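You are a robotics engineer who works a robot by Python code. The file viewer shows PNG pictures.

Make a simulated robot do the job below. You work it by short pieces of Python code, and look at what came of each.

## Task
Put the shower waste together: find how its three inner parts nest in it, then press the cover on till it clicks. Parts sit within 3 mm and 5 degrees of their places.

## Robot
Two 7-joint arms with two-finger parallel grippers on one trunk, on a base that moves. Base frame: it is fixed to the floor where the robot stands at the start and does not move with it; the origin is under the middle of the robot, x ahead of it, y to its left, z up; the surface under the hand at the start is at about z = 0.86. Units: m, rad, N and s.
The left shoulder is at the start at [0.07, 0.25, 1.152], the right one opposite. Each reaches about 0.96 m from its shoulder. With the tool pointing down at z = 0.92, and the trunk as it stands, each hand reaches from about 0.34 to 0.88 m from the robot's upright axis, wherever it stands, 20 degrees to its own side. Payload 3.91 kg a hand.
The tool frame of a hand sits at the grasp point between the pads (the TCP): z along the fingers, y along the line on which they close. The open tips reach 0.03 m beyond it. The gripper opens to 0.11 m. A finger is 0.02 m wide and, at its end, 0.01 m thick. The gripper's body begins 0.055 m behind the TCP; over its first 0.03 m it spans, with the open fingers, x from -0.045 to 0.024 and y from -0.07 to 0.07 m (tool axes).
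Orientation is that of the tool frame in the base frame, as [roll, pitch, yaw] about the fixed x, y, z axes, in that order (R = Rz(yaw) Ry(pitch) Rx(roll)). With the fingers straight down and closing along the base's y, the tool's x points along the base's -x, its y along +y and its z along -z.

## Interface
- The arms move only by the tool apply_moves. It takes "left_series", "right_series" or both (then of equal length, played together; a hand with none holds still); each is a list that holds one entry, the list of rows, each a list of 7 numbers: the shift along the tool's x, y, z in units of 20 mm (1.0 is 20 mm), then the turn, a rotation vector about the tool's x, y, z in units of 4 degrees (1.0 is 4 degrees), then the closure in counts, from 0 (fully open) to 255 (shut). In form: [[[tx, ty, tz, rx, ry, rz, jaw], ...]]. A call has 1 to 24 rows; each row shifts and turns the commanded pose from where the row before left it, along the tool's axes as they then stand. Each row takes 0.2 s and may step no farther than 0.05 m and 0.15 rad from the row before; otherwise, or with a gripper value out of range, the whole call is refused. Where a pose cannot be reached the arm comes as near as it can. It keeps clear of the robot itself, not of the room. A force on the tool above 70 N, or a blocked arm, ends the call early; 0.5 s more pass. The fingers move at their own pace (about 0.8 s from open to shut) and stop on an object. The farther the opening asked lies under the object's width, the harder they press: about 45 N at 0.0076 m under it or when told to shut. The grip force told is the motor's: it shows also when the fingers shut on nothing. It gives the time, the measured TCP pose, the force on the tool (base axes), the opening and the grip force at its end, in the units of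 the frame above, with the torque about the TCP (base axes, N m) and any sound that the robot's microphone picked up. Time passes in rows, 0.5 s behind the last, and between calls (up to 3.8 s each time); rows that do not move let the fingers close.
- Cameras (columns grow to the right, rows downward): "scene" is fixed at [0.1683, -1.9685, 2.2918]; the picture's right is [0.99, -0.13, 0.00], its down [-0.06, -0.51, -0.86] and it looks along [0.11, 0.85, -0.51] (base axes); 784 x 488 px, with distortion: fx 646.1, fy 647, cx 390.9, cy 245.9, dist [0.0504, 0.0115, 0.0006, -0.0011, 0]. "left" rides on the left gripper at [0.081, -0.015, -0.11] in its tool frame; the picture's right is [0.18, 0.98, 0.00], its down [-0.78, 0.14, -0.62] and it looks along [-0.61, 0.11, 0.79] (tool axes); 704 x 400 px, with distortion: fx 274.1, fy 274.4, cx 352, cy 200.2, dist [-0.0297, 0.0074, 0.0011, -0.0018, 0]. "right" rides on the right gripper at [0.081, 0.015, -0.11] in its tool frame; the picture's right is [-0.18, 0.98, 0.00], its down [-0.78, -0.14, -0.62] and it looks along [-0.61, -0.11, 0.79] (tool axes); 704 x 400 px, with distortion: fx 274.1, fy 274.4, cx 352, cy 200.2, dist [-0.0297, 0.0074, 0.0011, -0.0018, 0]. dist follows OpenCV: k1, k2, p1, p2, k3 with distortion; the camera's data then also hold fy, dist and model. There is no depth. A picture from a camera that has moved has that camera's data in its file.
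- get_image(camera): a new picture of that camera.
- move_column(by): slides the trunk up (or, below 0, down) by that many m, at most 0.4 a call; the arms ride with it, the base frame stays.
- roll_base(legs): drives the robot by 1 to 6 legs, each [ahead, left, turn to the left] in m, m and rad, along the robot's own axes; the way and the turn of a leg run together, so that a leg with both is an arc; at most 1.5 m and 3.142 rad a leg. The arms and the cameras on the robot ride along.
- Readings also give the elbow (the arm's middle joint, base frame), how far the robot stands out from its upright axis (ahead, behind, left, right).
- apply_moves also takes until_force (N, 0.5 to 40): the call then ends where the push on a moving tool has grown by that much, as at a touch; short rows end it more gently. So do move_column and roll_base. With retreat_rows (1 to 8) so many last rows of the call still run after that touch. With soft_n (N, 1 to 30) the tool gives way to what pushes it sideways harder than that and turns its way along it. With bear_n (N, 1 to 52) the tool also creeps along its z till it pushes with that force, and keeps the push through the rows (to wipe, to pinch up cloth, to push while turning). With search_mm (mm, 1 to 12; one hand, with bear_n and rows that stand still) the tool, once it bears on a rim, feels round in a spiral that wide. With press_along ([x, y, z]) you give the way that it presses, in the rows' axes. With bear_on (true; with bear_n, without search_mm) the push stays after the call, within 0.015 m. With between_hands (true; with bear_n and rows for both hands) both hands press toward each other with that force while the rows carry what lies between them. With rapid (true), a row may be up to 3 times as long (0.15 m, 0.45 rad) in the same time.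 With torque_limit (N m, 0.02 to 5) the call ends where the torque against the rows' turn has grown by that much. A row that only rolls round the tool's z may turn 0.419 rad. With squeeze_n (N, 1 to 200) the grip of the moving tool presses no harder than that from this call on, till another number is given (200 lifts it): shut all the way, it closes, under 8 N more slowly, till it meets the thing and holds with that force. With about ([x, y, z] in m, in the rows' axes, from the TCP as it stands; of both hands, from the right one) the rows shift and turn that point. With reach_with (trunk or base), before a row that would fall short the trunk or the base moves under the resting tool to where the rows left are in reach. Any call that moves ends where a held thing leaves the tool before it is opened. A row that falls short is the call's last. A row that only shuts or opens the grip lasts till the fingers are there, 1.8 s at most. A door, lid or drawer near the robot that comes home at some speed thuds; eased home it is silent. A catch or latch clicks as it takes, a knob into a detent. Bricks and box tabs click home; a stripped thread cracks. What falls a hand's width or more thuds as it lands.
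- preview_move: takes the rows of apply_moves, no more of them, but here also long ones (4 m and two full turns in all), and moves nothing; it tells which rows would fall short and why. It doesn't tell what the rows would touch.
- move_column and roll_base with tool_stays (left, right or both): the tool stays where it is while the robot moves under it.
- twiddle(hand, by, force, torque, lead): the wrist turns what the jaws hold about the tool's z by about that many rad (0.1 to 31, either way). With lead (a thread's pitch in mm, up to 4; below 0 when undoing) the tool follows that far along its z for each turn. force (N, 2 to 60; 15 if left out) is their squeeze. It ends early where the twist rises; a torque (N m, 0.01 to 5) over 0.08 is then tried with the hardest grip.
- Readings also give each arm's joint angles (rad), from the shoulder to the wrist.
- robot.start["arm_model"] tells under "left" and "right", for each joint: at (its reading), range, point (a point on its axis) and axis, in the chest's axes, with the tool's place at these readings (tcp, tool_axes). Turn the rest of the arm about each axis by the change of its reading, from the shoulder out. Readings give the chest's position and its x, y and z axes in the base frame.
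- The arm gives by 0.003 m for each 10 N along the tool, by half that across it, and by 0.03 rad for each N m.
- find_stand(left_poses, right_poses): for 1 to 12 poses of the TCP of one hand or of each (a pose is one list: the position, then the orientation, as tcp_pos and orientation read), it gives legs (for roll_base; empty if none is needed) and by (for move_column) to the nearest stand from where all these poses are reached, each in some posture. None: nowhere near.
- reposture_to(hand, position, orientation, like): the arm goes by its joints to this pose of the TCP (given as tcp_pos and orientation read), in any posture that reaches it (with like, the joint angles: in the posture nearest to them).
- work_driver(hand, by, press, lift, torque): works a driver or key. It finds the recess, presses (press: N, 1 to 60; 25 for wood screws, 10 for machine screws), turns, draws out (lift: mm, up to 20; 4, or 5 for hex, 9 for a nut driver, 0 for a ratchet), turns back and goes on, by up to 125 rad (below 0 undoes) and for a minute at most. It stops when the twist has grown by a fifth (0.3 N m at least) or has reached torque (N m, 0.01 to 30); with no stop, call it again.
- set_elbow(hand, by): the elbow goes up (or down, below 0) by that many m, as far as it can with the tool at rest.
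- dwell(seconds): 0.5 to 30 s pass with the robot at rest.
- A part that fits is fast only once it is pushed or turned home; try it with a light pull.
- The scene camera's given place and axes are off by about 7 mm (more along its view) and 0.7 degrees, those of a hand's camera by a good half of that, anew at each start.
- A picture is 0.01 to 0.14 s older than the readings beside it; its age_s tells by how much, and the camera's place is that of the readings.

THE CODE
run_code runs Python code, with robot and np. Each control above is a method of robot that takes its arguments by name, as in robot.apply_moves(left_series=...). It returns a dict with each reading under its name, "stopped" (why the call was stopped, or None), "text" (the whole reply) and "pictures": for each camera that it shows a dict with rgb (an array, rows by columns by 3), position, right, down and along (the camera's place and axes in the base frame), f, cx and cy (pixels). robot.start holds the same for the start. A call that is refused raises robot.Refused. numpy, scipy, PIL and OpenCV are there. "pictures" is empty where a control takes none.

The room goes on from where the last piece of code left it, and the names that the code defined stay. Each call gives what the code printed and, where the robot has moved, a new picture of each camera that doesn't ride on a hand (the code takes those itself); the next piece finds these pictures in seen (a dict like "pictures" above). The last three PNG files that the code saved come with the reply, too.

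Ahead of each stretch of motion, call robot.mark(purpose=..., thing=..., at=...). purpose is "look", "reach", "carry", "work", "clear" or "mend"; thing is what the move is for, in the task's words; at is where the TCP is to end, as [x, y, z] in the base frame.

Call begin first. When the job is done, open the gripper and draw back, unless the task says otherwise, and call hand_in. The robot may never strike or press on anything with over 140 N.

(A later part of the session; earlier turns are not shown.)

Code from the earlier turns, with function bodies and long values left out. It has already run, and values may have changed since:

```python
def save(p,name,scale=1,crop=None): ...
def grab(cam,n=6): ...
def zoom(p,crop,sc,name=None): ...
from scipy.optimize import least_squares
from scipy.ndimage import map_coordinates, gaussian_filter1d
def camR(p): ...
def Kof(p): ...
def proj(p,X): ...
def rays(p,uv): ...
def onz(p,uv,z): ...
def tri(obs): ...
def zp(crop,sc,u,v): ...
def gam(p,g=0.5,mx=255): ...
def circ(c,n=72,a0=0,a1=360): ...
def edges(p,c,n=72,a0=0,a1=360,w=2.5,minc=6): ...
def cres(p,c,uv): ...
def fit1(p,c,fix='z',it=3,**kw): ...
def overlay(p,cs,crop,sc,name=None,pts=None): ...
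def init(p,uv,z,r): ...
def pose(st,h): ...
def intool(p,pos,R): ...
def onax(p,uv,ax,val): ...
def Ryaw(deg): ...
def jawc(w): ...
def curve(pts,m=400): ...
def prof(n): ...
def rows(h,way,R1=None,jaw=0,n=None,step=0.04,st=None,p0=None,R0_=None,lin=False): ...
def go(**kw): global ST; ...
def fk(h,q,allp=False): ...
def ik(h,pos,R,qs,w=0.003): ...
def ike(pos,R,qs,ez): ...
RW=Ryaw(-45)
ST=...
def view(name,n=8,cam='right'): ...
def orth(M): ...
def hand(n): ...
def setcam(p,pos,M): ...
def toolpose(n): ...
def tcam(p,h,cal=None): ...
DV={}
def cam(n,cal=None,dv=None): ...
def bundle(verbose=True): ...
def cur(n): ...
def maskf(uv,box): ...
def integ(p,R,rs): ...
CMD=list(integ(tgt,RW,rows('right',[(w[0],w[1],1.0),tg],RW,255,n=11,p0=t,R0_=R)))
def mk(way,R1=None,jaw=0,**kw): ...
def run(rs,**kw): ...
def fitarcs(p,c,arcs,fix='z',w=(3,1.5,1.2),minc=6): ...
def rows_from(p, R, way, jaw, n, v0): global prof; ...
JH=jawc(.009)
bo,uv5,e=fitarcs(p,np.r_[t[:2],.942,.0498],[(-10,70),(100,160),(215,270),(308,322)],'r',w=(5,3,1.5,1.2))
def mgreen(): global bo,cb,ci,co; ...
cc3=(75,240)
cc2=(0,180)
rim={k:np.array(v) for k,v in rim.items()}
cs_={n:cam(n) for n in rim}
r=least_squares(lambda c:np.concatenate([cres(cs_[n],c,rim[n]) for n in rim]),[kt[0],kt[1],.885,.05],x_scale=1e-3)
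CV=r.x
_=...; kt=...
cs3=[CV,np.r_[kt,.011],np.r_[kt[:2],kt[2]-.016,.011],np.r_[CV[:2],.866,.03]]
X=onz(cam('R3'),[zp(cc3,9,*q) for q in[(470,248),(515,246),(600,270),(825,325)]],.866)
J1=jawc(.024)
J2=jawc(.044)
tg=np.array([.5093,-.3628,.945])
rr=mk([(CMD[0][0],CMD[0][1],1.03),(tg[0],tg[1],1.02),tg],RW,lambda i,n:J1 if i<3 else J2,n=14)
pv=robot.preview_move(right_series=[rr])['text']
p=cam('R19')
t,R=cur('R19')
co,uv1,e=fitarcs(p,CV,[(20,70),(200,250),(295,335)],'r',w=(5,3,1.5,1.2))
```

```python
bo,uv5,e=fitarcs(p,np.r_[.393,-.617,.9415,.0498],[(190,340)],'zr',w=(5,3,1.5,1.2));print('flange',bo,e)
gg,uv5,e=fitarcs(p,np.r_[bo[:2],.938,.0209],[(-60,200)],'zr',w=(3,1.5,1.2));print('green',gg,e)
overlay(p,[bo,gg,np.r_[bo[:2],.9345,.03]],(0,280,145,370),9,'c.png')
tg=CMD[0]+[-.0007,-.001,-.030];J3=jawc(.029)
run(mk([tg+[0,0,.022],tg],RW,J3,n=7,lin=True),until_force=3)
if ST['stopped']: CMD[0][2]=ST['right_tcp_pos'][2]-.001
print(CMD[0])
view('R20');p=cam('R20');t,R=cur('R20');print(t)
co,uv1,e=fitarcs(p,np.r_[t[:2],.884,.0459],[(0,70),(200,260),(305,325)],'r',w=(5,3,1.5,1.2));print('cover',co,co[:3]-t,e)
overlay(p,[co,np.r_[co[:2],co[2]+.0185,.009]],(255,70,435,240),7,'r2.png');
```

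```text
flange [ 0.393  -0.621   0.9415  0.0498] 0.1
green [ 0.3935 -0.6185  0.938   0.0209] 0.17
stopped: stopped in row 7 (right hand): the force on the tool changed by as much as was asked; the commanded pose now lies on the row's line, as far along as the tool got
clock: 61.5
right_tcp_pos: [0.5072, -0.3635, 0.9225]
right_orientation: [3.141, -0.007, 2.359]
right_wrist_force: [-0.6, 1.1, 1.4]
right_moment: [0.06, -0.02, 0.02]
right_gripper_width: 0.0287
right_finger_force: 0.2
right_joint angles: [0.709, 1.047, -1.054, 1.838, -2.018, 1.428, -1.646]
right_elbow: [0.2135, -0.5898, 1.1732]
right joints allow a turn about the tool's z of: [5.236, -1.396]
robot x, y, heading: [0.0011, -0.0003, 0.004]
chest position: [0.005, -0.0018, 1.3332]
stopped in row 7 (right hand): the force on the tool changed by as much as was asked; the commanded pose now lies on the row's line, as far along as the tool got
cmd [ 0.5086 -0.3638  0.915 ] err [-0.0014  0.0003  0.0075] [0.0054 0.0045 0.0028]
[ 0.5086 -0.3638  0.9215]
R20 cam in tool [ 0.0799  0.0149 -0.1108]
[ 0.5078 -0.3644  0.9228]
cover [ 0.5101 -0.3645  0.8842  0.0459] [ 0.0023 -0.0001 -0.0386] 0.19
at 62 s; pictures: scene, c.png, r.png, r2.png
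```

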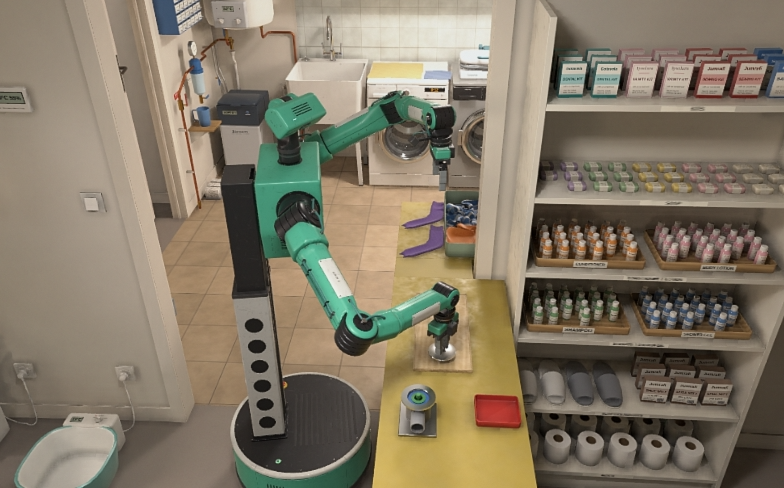

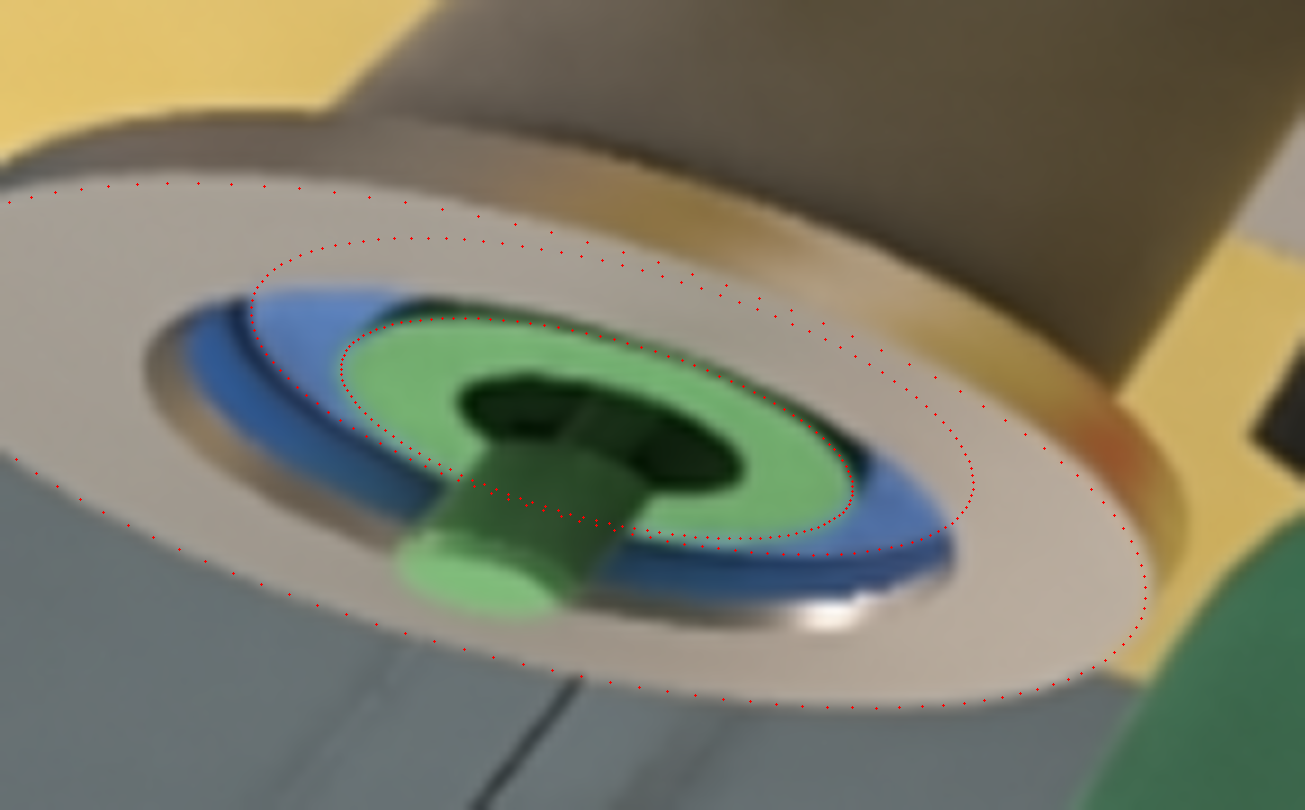

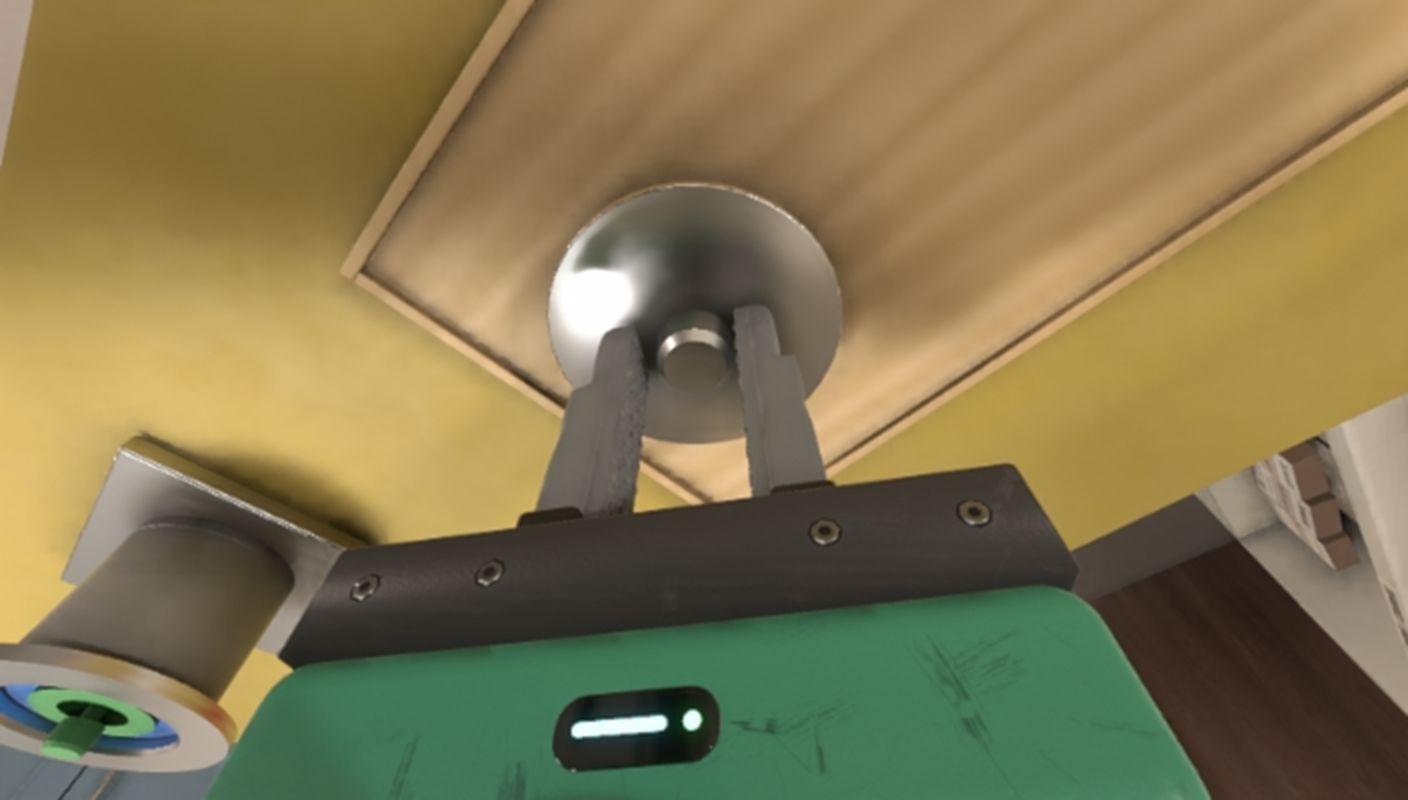

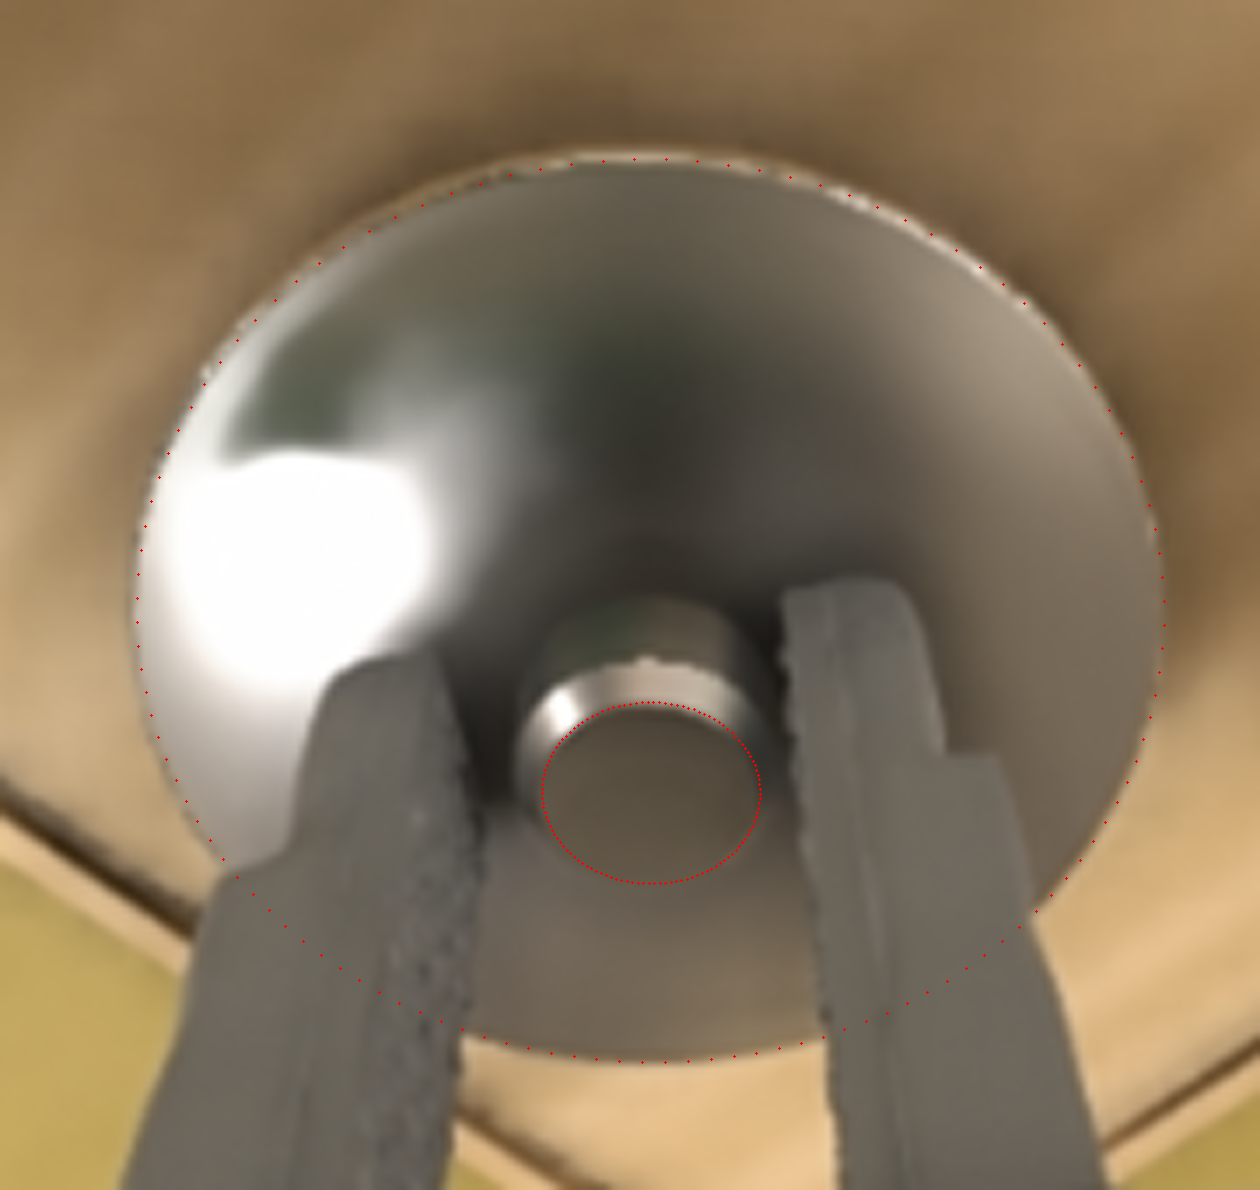

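```python
JC=jawc(.012)
run(mk([CMD[0]+[.0011,.0004,.0003]],RW,J3,n=1)+[[0,0,0,0,0,0,JC]]*2)
view('R21');p=cam('R21');t,R=cur('R21');print(t)
def mcover(z=None):
    global co
    co,uv1,e=fitarcs(p,np.r_[t[:2]+[.001,-.001],t[2]-.0386,.0459],[(0,70),(200,260),(305,325)],'r',w=(3,1.5,1.2));print('cover',co,co[:3]-t,e)
mcover()
overlay(p,[co,np.r_[co[:2],co[2]+.0185,.009]],(255,70,435,240),7,'r2.png');
```

```text
stopped: None
clock: 62.4
right_tcp_pos: [0.5094, -0.3636, 0.9236]
right_orientation: [-3.14, -0.002, 2.358]
right_wrist_force: [-0.1, -0.9, 0.4]
right_mean force: [0.04, 0.3, 0.66]
right_moment: [0.02, 0.05, 0.01]
right_gripper_width: 0.0205
right_finger_force: 40.2
right_joint angles: [0.71, 1.045, -1.056, 1.838, -2.025, 1.431, -1.642]
right_elbow: [0.2198, -0.587, 1.1743]
right joints allow a turn about the tool's z of: [5.236, -1.396]
robot x, y, heading: [0.0011, -0.0003, 0.004]
chest position: [0.005, -0.0019, 1.3332]
cmd [ 0.5097 -0.3634  0.9218] err [-0.0003 -0.0002  0.0018] [0.0003 0.0025 0.0018]
R21 cam in tool [ 0.0809  0.0157 -0.1099]
[ 0.5096 -0.3633  0.9229]
cover [ 0.5103 -0.3646  0.8841  0.0459] [ 0.0007 -0.0012 -0.0388] 0.15
at 62 s; pictures: scene, r.png, r2.png
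```

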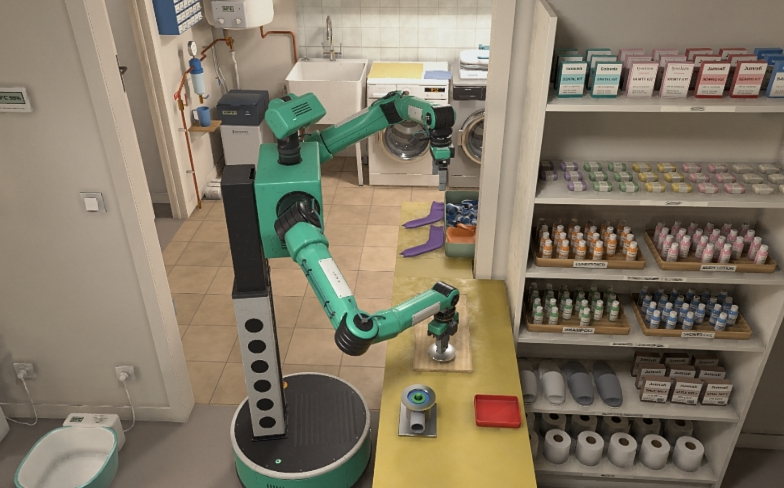

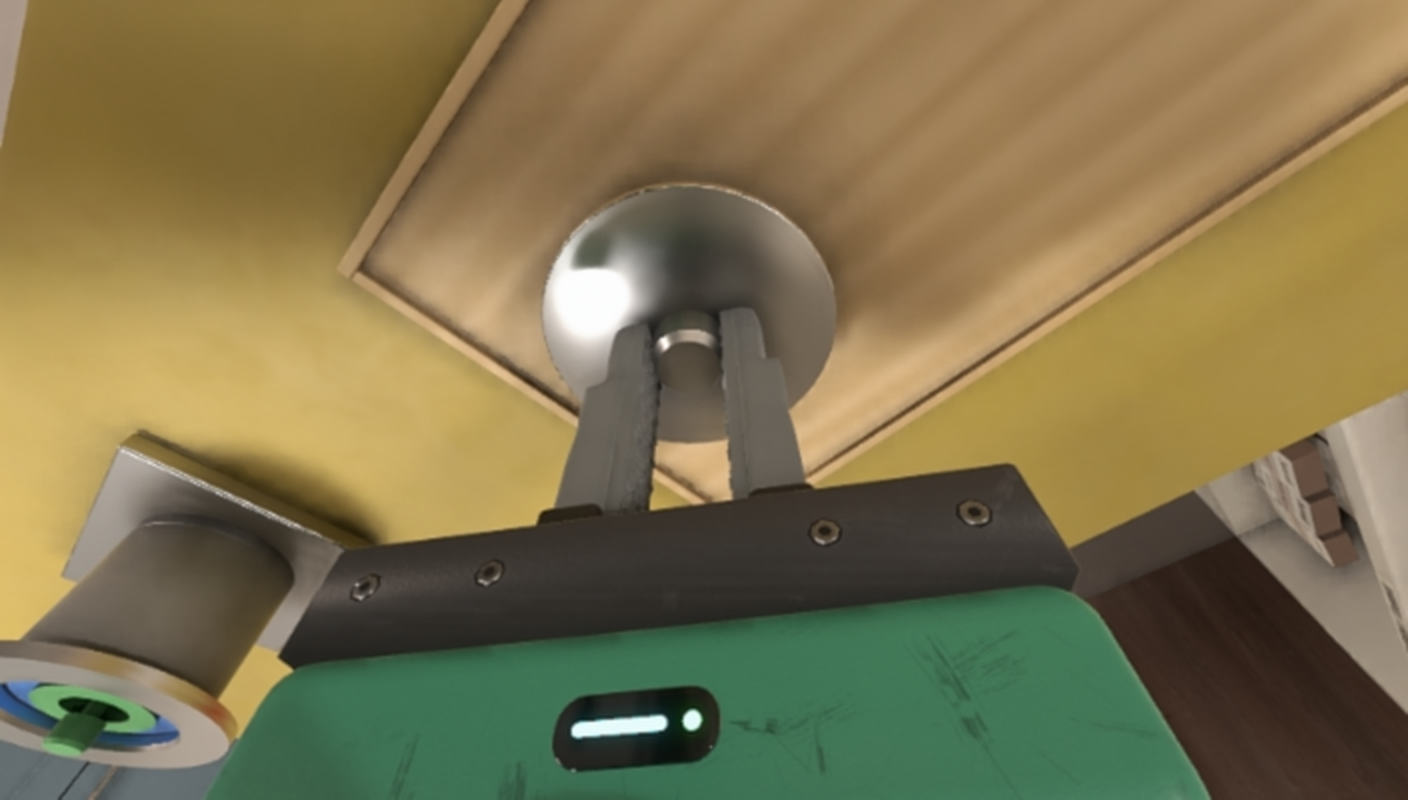

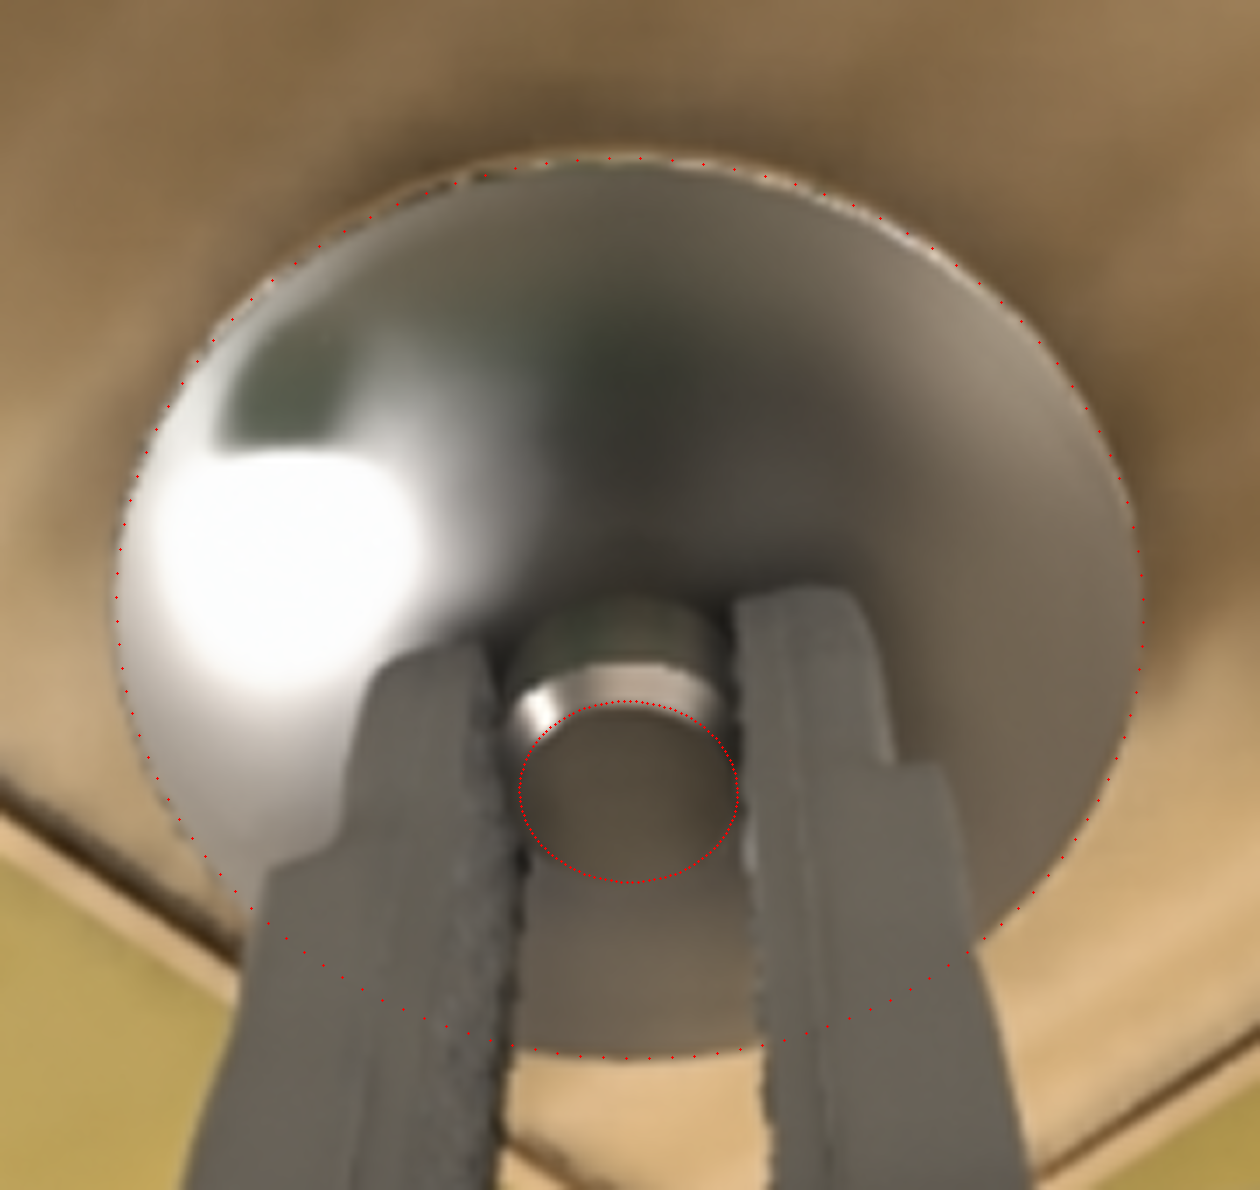

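```python
tg=np.array([.3914,-.6148,1.018])
rr=mk([(CMD[0][0],CMD[0][1],1.05),(tg[0],tg[1],1.06),tg],RW,JC,n=16)
print(np.array([integ(*CMD,rr[:i+1])[0] for i in range(len(rr))]))
pv=robot.preview_move(right_series=[rr])['text'];print(pv)
robot.mark(purpose='carry',thing='cover',at=[float(tg[0]),float(tg[1]),0.995])
if 'every row' in pv: run(rr)
view('R22');p=cam('R22');t,R=cur('R22');print(t)
mcover()
bo,uv5,e=fitarcs(p,np.r_[t[:2],.9415,.0498],[(55,165)],'zr',w=(5,3,1.5,1.2));print('flange',bo,bo[:3]-t,e)
overlay(p,[co,bo],(240,0,450,240),5,'r2.png');
zoom(grab('scene',8),(390,360,450,445),12,'s.png');
```

```text
[[ 0.5097 -0.3634  0.9267]
 [ 0.5094 -0.3641  0.9407]
 [ 0.508  -0.3671  0.9621]
 [ 0.5043 -0.3748  0.9878]
 [ 0.4975 -0.3892  1.0127]
 [ 0.4879 -0.4096  1.032 ]
 [ 0.4765 -0.4339  1.0447]
 [ 0.4642 -0.46    1.0519]
 [ 0.4516 -0.4868  1.0549]
 [ 0.4389 -0.5138  1.0555]
 [ 0.4263 -0.5407  1.0548]
 [ 0.4137 -0.5674  1.0519]
 [ 0.4025 -0.5912  1.0456]
 [ 0.3945 -0.6082  1.0348]
 [ 0.3916 -0.6144  1.0228]
 [ 0.3914 -0.6148  1.018 ]]
every row is in reach
stopped: None
clock: 66.1
right_tcp_pos: [0.3912, -0.6131, 1.0202]
right_orientation: [-3.14, -0.002, 2.358]
right_wrist_force: [0.3, 0.8, -0.6]
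right_moment: [0.0, 0.01, 0.0]
right_gripper_width: 0.0205
right_finger_force: 39.6
right_joint angles: [0.611, 1.716, -1.044, 1.852, -1.574, 1.126, -2.185]
right_elbow: [0.0552, -0.6499, 1.3739]
right joints allow a turn about the tool's z of: [5.061, -0.698]
robot x, y, heading: [0.0011, -0.0003, 0.004]
chest position: [0.0043, -0.0025, 1.3325]
cmd [ 0.3914 -0.6148  1.018 ] err [-0.0002  0.0017  0.0022] [0.0003 0.0025 0.0018]
R22 cam in tool [ 0.0799  0.0138 -0.1102]
[ 0.3912 -0.6146  1.0198]
cover [ 0.3914 -0.6155  0.9822  0.0459] [ 0.0002 -0.0009 -0.0376] 0.1
flange [ 0.3931 -0.6167  0.9415  0.0498] [ 0.0019 -0.0021 -0.0783] 0.1
at 66 s; pictures: scene, r.png, r2.png, s.png
```

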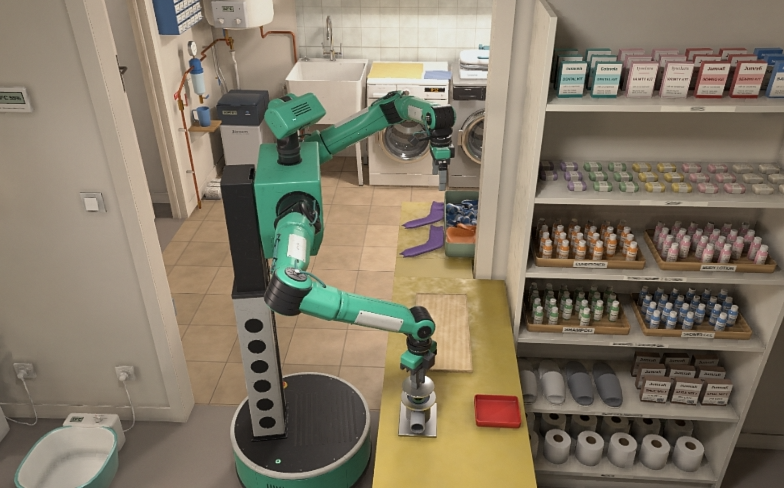

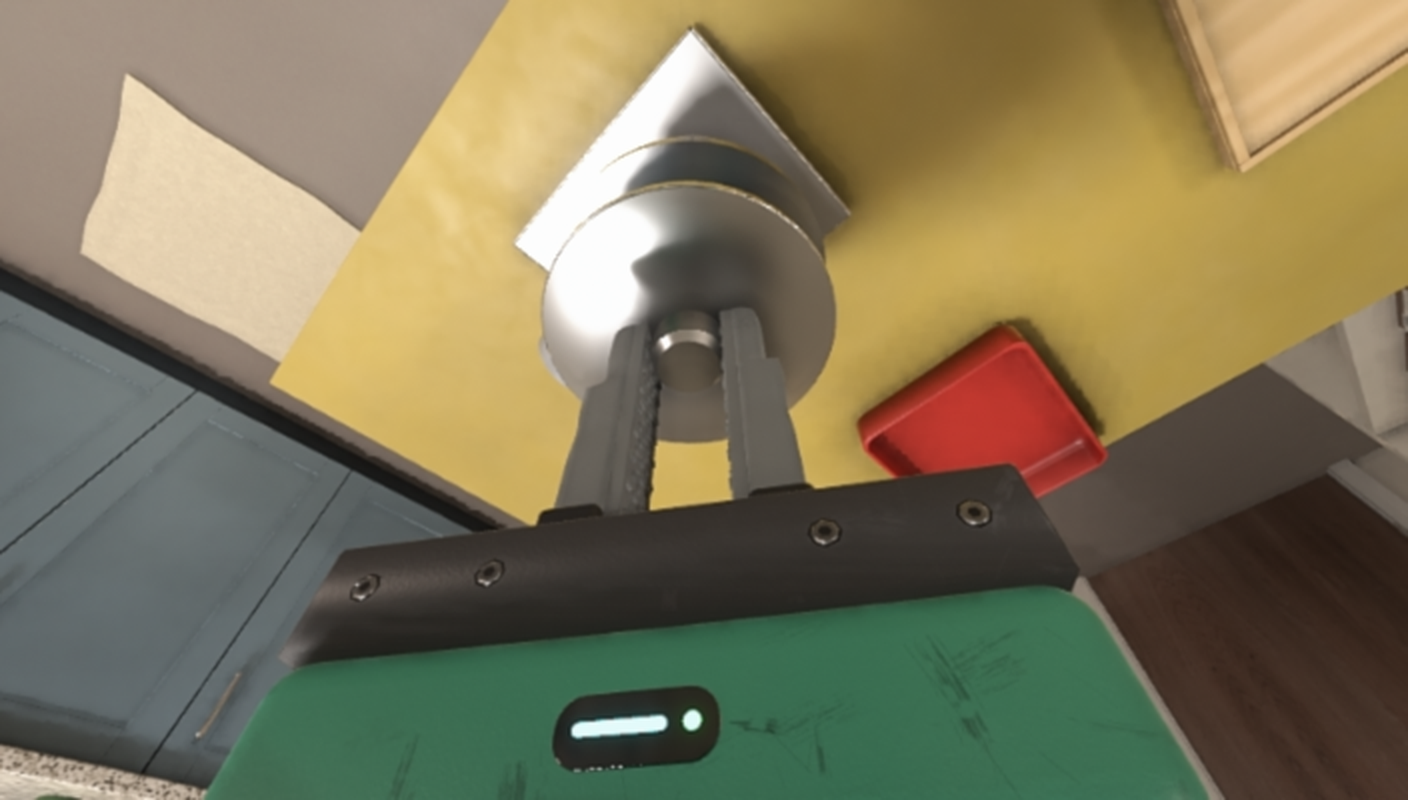

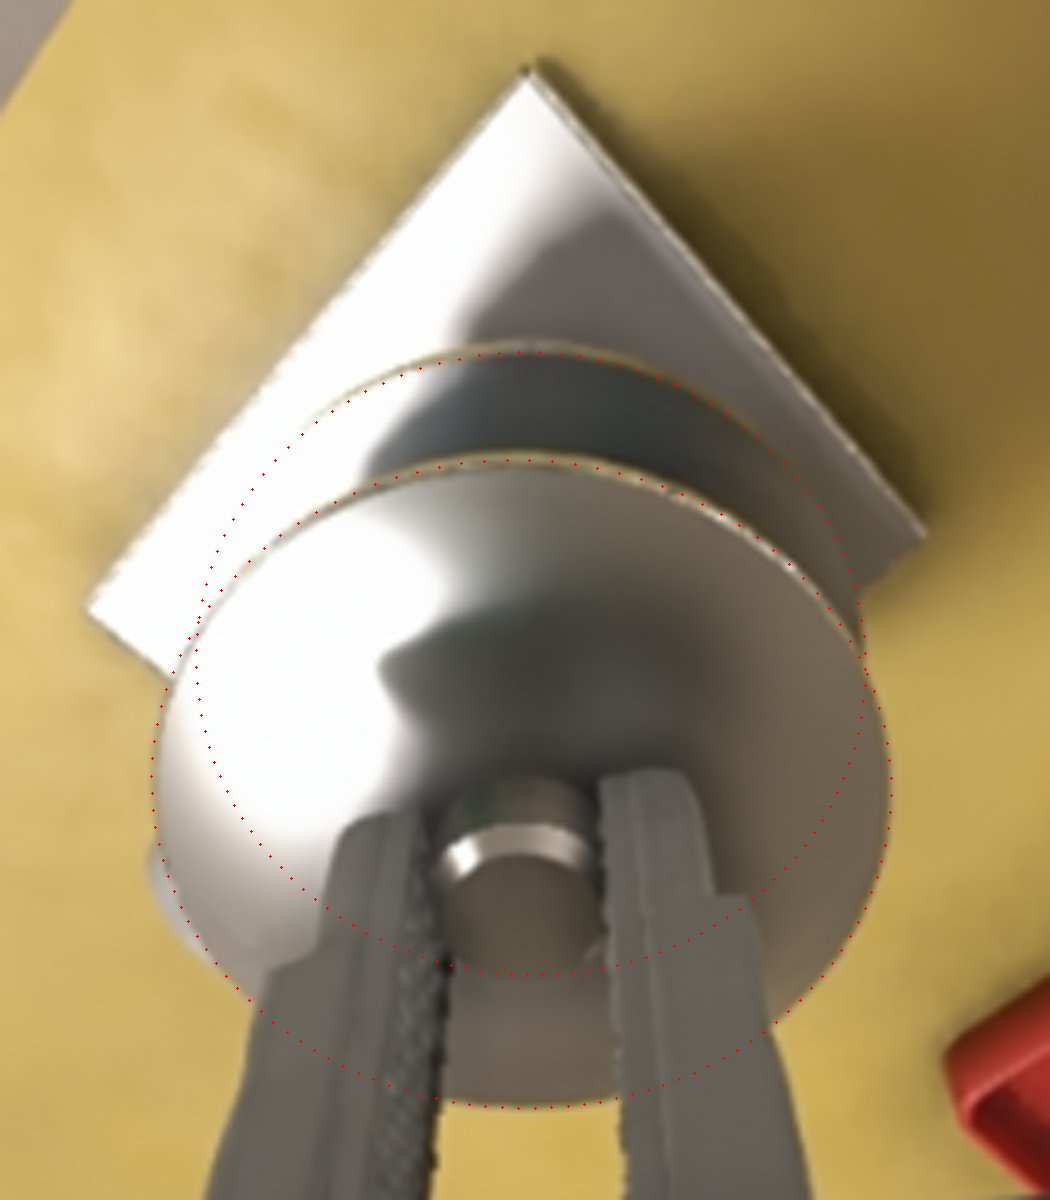

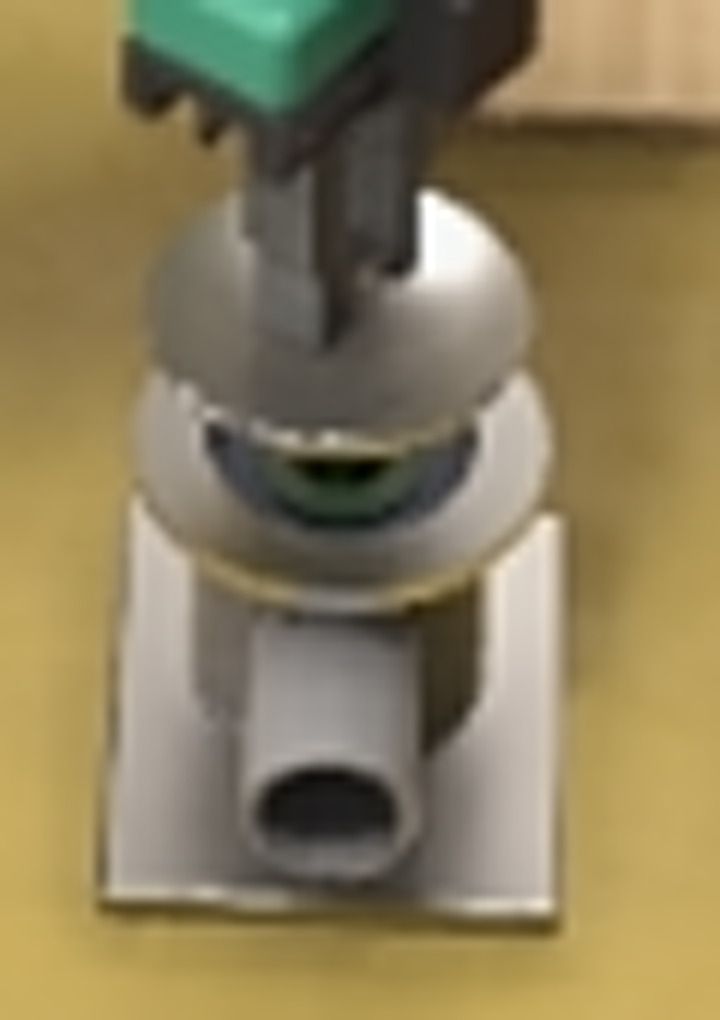

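```python
REL={'R6':[.0015,-.0003,-.0198],'R7':[.0004,-.0017,.0036],'R12':[.0006,0,-.0188],'R13':[-.0003,-.0003,-.0051],'R16':[-.0001,-.0032,-.0675],'R17':[-.0012,.0001,-.0592],'R18':[-.0004,.001,-.0288]}
def bcam(n,rel):
    p=cam(n);t,_=toolpose(n);q=dict(p);q['position']=p['position']-t-np.array(rel);return q
man={'R6':[(478,293),(692,36),(883,259)],'R7':[(455,323),(684,42),(896,283)],'R16':[(505,251),(689,32),(850,220)],'R18':[(483,279),(690,27),(878,246)]}
PC=np.array([tri([(bcam(n,REL[n]),np.array(man[n][i])/2-.25) for n in man])[0] for i in range(3)]);print(PC)
def ledge(p,A,B,w=2):
    P=proj(p,np.linspace(A,B,14));T=P[-1]-P[0];T/=np.linalg.norm(T);nn=np.array([-T[1],T[0]]);s=np.arange(-w-1,w+1.001,.1);out=[];im=np.asarray(p['rgb'],float)
    ch=(im[...,2]-im[...,0])   # grey or white against yellow
    for q in P:
        pts=q+s[:,None]*nn;v=map_coordinates(ch,[pts[:,1],pts[:,0]],order=1);g=np.abs(gaussian_filter1d(v,6,order=1,mode='nearest'));i=10+np.argmax(g[10:-10]);out.append(pts[i])
    d=rays(p,np.array(out));return np.linalg.svd(d)[2][-1]
def corners(p,w=3):
    a,b_,c=PC;d=a+c-b_;L=lambda A,B,u,v:ledge(p,A+(B-A)*u,A+(B-A)*v,w)
    n=[L(a,d,.03,.16),L(a,b_,.05,.95),L(b_,c,.05,.95),L(c,d,.03,.14)];out=[]
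    for i in range(3):
        r=np.cross(n[i],n[i+1]);r*=np.sign(r@p['along']);out.append(proj(p,p['position']+r)[0])
    return np.array(out)
for it in range(2):
    CO={n:corners(bcam(n,REL[n])) for n in REL}
    res=[tri([(bcam(n,REL[n]),CO[n][i]) for n in REL]) for i in range(3)];PC=np.array([r[0] for r in res])
print(PC,[np.abs(r[1]).max() for r in res])
def locate(n,rel,arcs=[(70,160)]):
    rel=np.array(rel,float)
    for it in range(3):
        q=bcam(n,rel);cn=corners(q);uv=np.vstack([edges(q,[0,0,0,.0498],20,a0,a1,1.5) for a0,a1 in arcs])
        r=least_squares(lambda x:np.r_[(proj(bcam(n,x),PC)-cn).ravel(),.4*cres(bcam(n,x),np.array([0,0,0,.0498]),uv)],rel,x_scale=1e-3,loss='soft_l1',f_scale=.3);rel=r.x
    return rel,np.abs(r.fun[:6]).max()
for n in REL:print(n,locate(n,REL[n])[0]-REL[n])
print(locate('R22',[.0019,-.0021,-.0783]))
```

```text
[[-0.0655 -0.0613 -0.0736]
 [-0.0426  0.0614 -0.0898]
 [ 0.0615  0.044  -0.0753]]
[[-0.0663 -0.063  -0.0747]
 [-0.0439  0.0625 -0.079 ]
 [ 0.0602  0.0442 -0.0718]] [np.float64(0.4), np.float64(0.3), np.float64(0.5)]
R6 [ 0.0001 -0.0001 -0.0002]
R7 [ 0.0001 -0.0002 -0.0005]
R12 [-0.     -0.0001 -0.0001]
R13 [-0.0001  0.      0.    ]
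R16 [-0.      0.0002  0.0007]
R17 [-0.      0.0001 -0.0001]
R18 [-0.     -0.0001 -0.0005]
(array([ 0.0016, -0.0019, -0.0769]), np.float64(0.36316045439372147))
at 66 s; pictures: none, as the robot has not moved
```

```python
tg=np.array([.3921,-.6151,1.003])
run(mk([tg+[0,0,.006],tg],RW,JC,n=3))
view('R23');p=cam('R23');t,R=cur('R23');print(t)
mcover();rel,e=locate('R23',[.0005,-.001,.942-t[2]]);print(rel,e)
overlay(p,[co,np.r_[t+rel,.0498]],(240,0,450,240),5,'r2.png');
```

```text
stopped: None
clock: 67.0
right_tcp_pos: [0.3924, -0.6153, 1.0034]
right_orientation: [-3.14, -0.002, 2.358]
right_wrist_force: [0.3, 0.6, -1.0]
right_moment: [0.04, -0.01, 0.04]
right_gripper_width: 0.0205
right_finger_force: 40.2
right_joint angles: [0.595, 1.691, -1.058, 1.831, -1.593, 1.101, -2.183]
right_elbow: [0.0602, -0.6473, 1.3641]
right joints allow a turn about the tool's z of: [5.061, -0.698]
robot x, y, heading: [0.0011, -0.0003, 0.004]
chest position: [0.0044, -0.0026, 1.3325]
cmd [ 0.3921 -0.6151  1.003 ] err [ 0.0003 -0.0002  0.0004] [0.0003 0.0025 0.0018]
R23 cam in tool [ 0.0807  0.0148 -0.1113]
[ 0.3924 -0.6157  1.0041]
cover [ 0.3924 -0.6163  0.9667  0.0459] [-0.     -0.0007 -0.0374] 0.12
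[-0.0001 -0.0012 -0.0618] 0.21329880305788151
at 67 s; pictures: scene, r.png, r2.png
```

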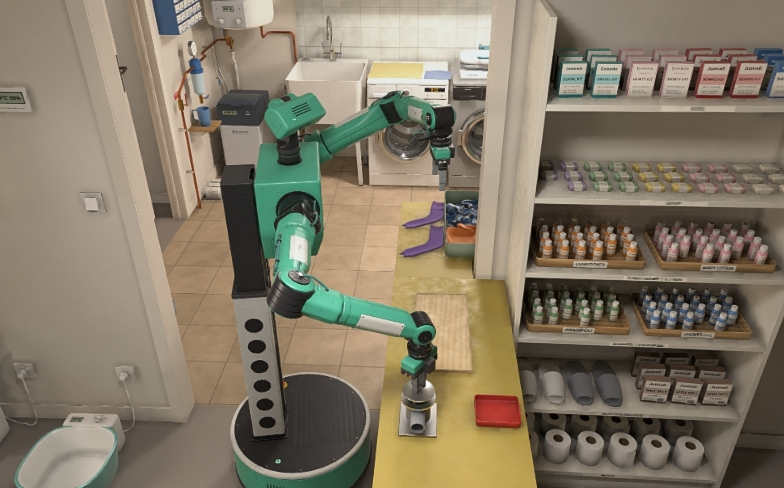

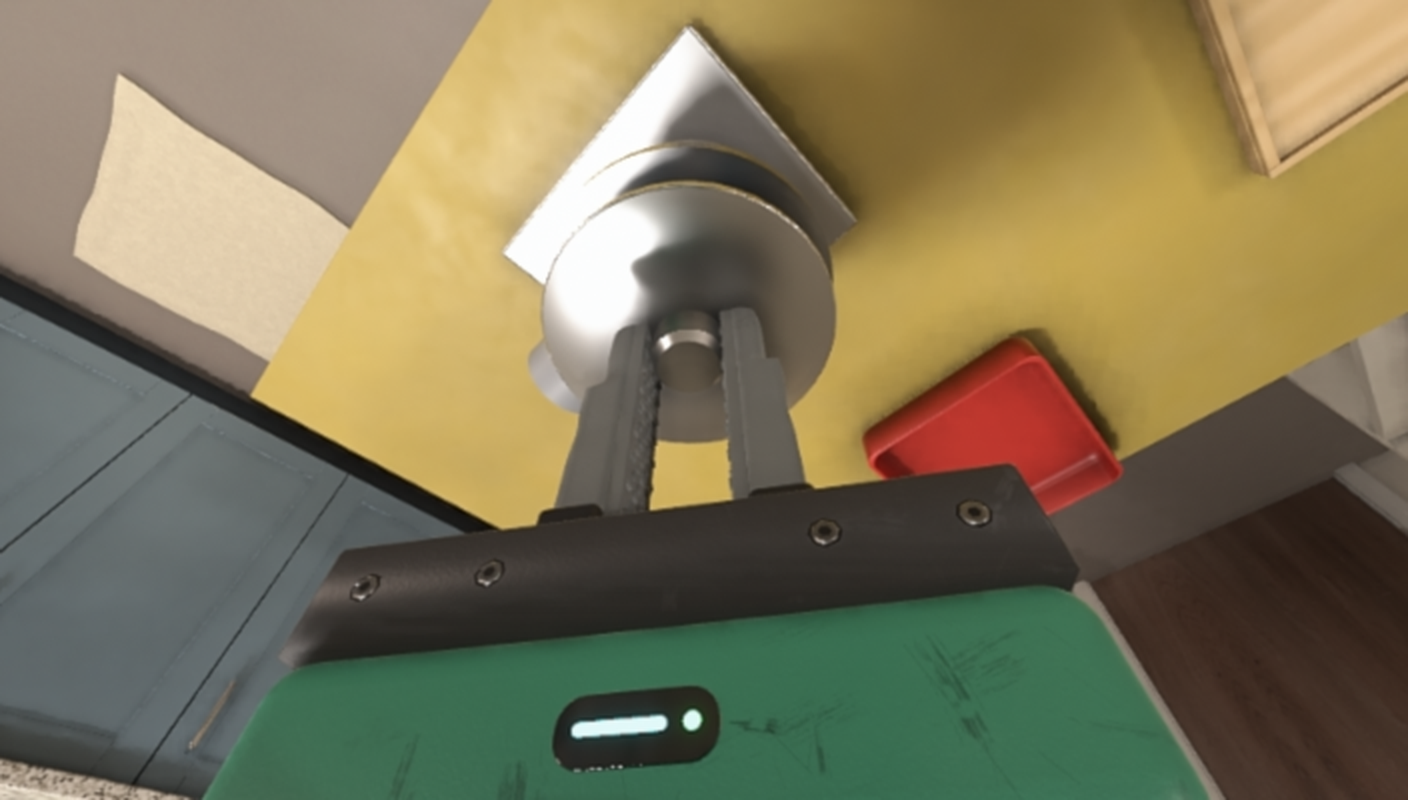

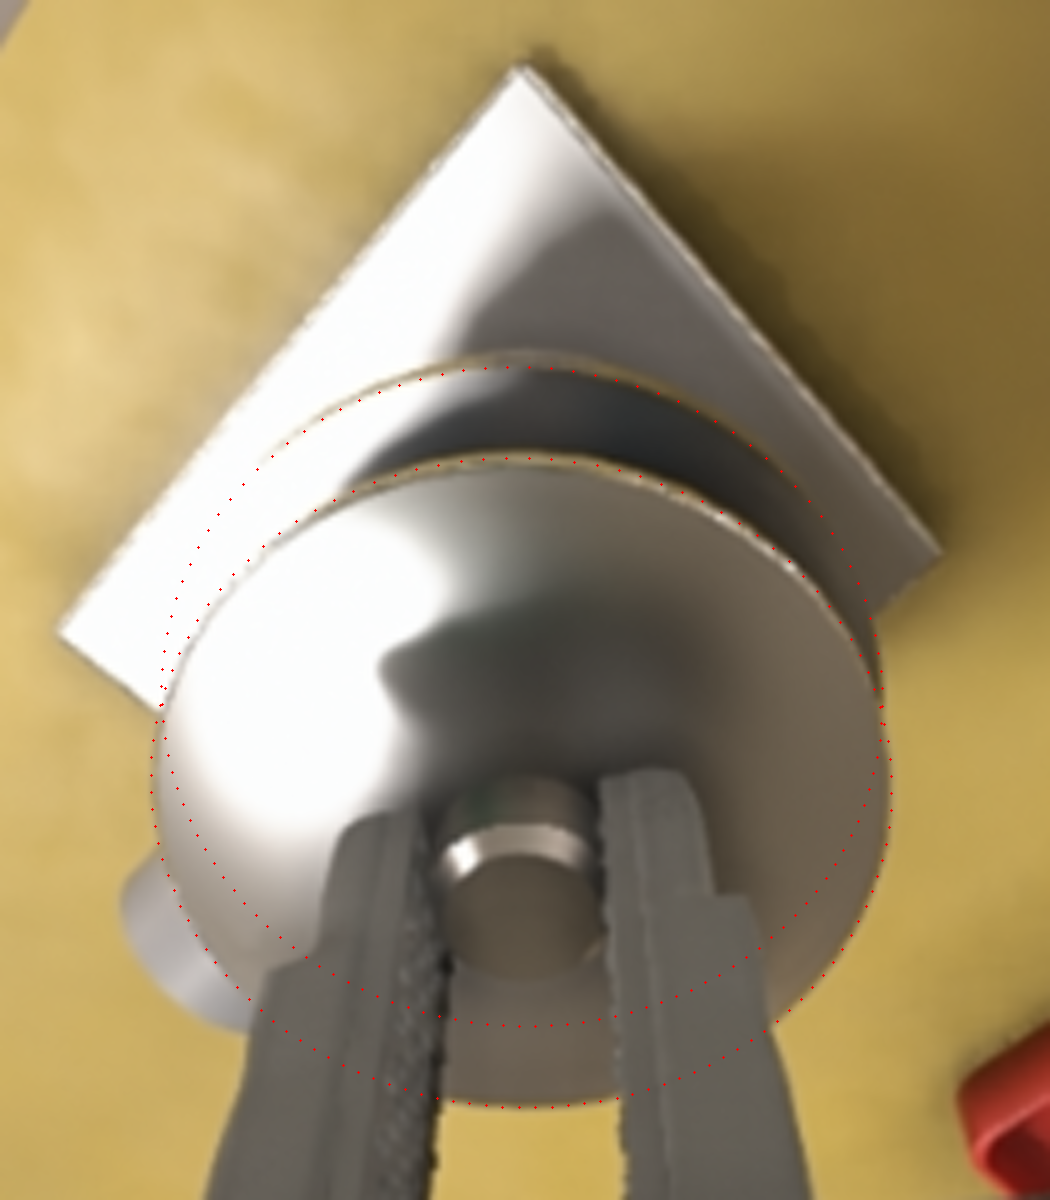

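```python
robot.mark(purpose='work',thing='cover',at=[.392,-.6153,.993])
tg=CMD[0]+[-.0001,-.0002,-.022]
run(mk([tg],RW,JC,n=11,lin=True),until_force=30)
view('R24');p=cam('R24');t,R=cur('R24');print(t)
mcover();rel,e=locate('R24',[0,-.001,.942-t[2]]);print(rel,e)
overlay(p,[co,np.r_[t+rel,.0498]],(240,0,450,240),5,'r2.png');
zoom(grab('scene',8),(390,360,450,445),12,'s.png');
```

```text
stopped: None
clock: 69.4
right_tcp_pos: [0.3922, -0.6155, 0.993]
right_orientation: [-3.14, 0.0, 2.358]
right_wrist_force: [-2.7, -0.9, 23.4]
right_moment: [0.1, 0.2, 0.07]
right_gripper_width: 0.0205
right_finger_force: 40.0
right_joint angles: [0.581, 1.672, -1.063, 1.81, -1.602, 1.086, -2.187]
right_elbow: [0.0634, -0.6502, 1.3578]
right joints allow a turn about the tool's z of: [5.061, -0.698]
robot x, y, heading: [0.0011, -0.0003, 0.004]
chest position: [0.002, -0.0015, 1.3331]
heard: snap
cmd [ 0.392  -0.6153  0.981 ] err [ 0.0002 -0.0002  0.012 ] [-0.0011  0.0011  0.0018]
R24 cam in tool [ 0.0808  0.0152 -0.111 ]
[ 0.3922 -0.6157  0.9935]
cover [ 0.392  -0.6162  0.9564  0.0459] [-0.0003 -0.0005 -0.0371] 0.1
[-0.     -0.0009 -0.0516] 0.24556126684012725
at 69 s; pictures: scene, r.png, r2.png, s.png
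```

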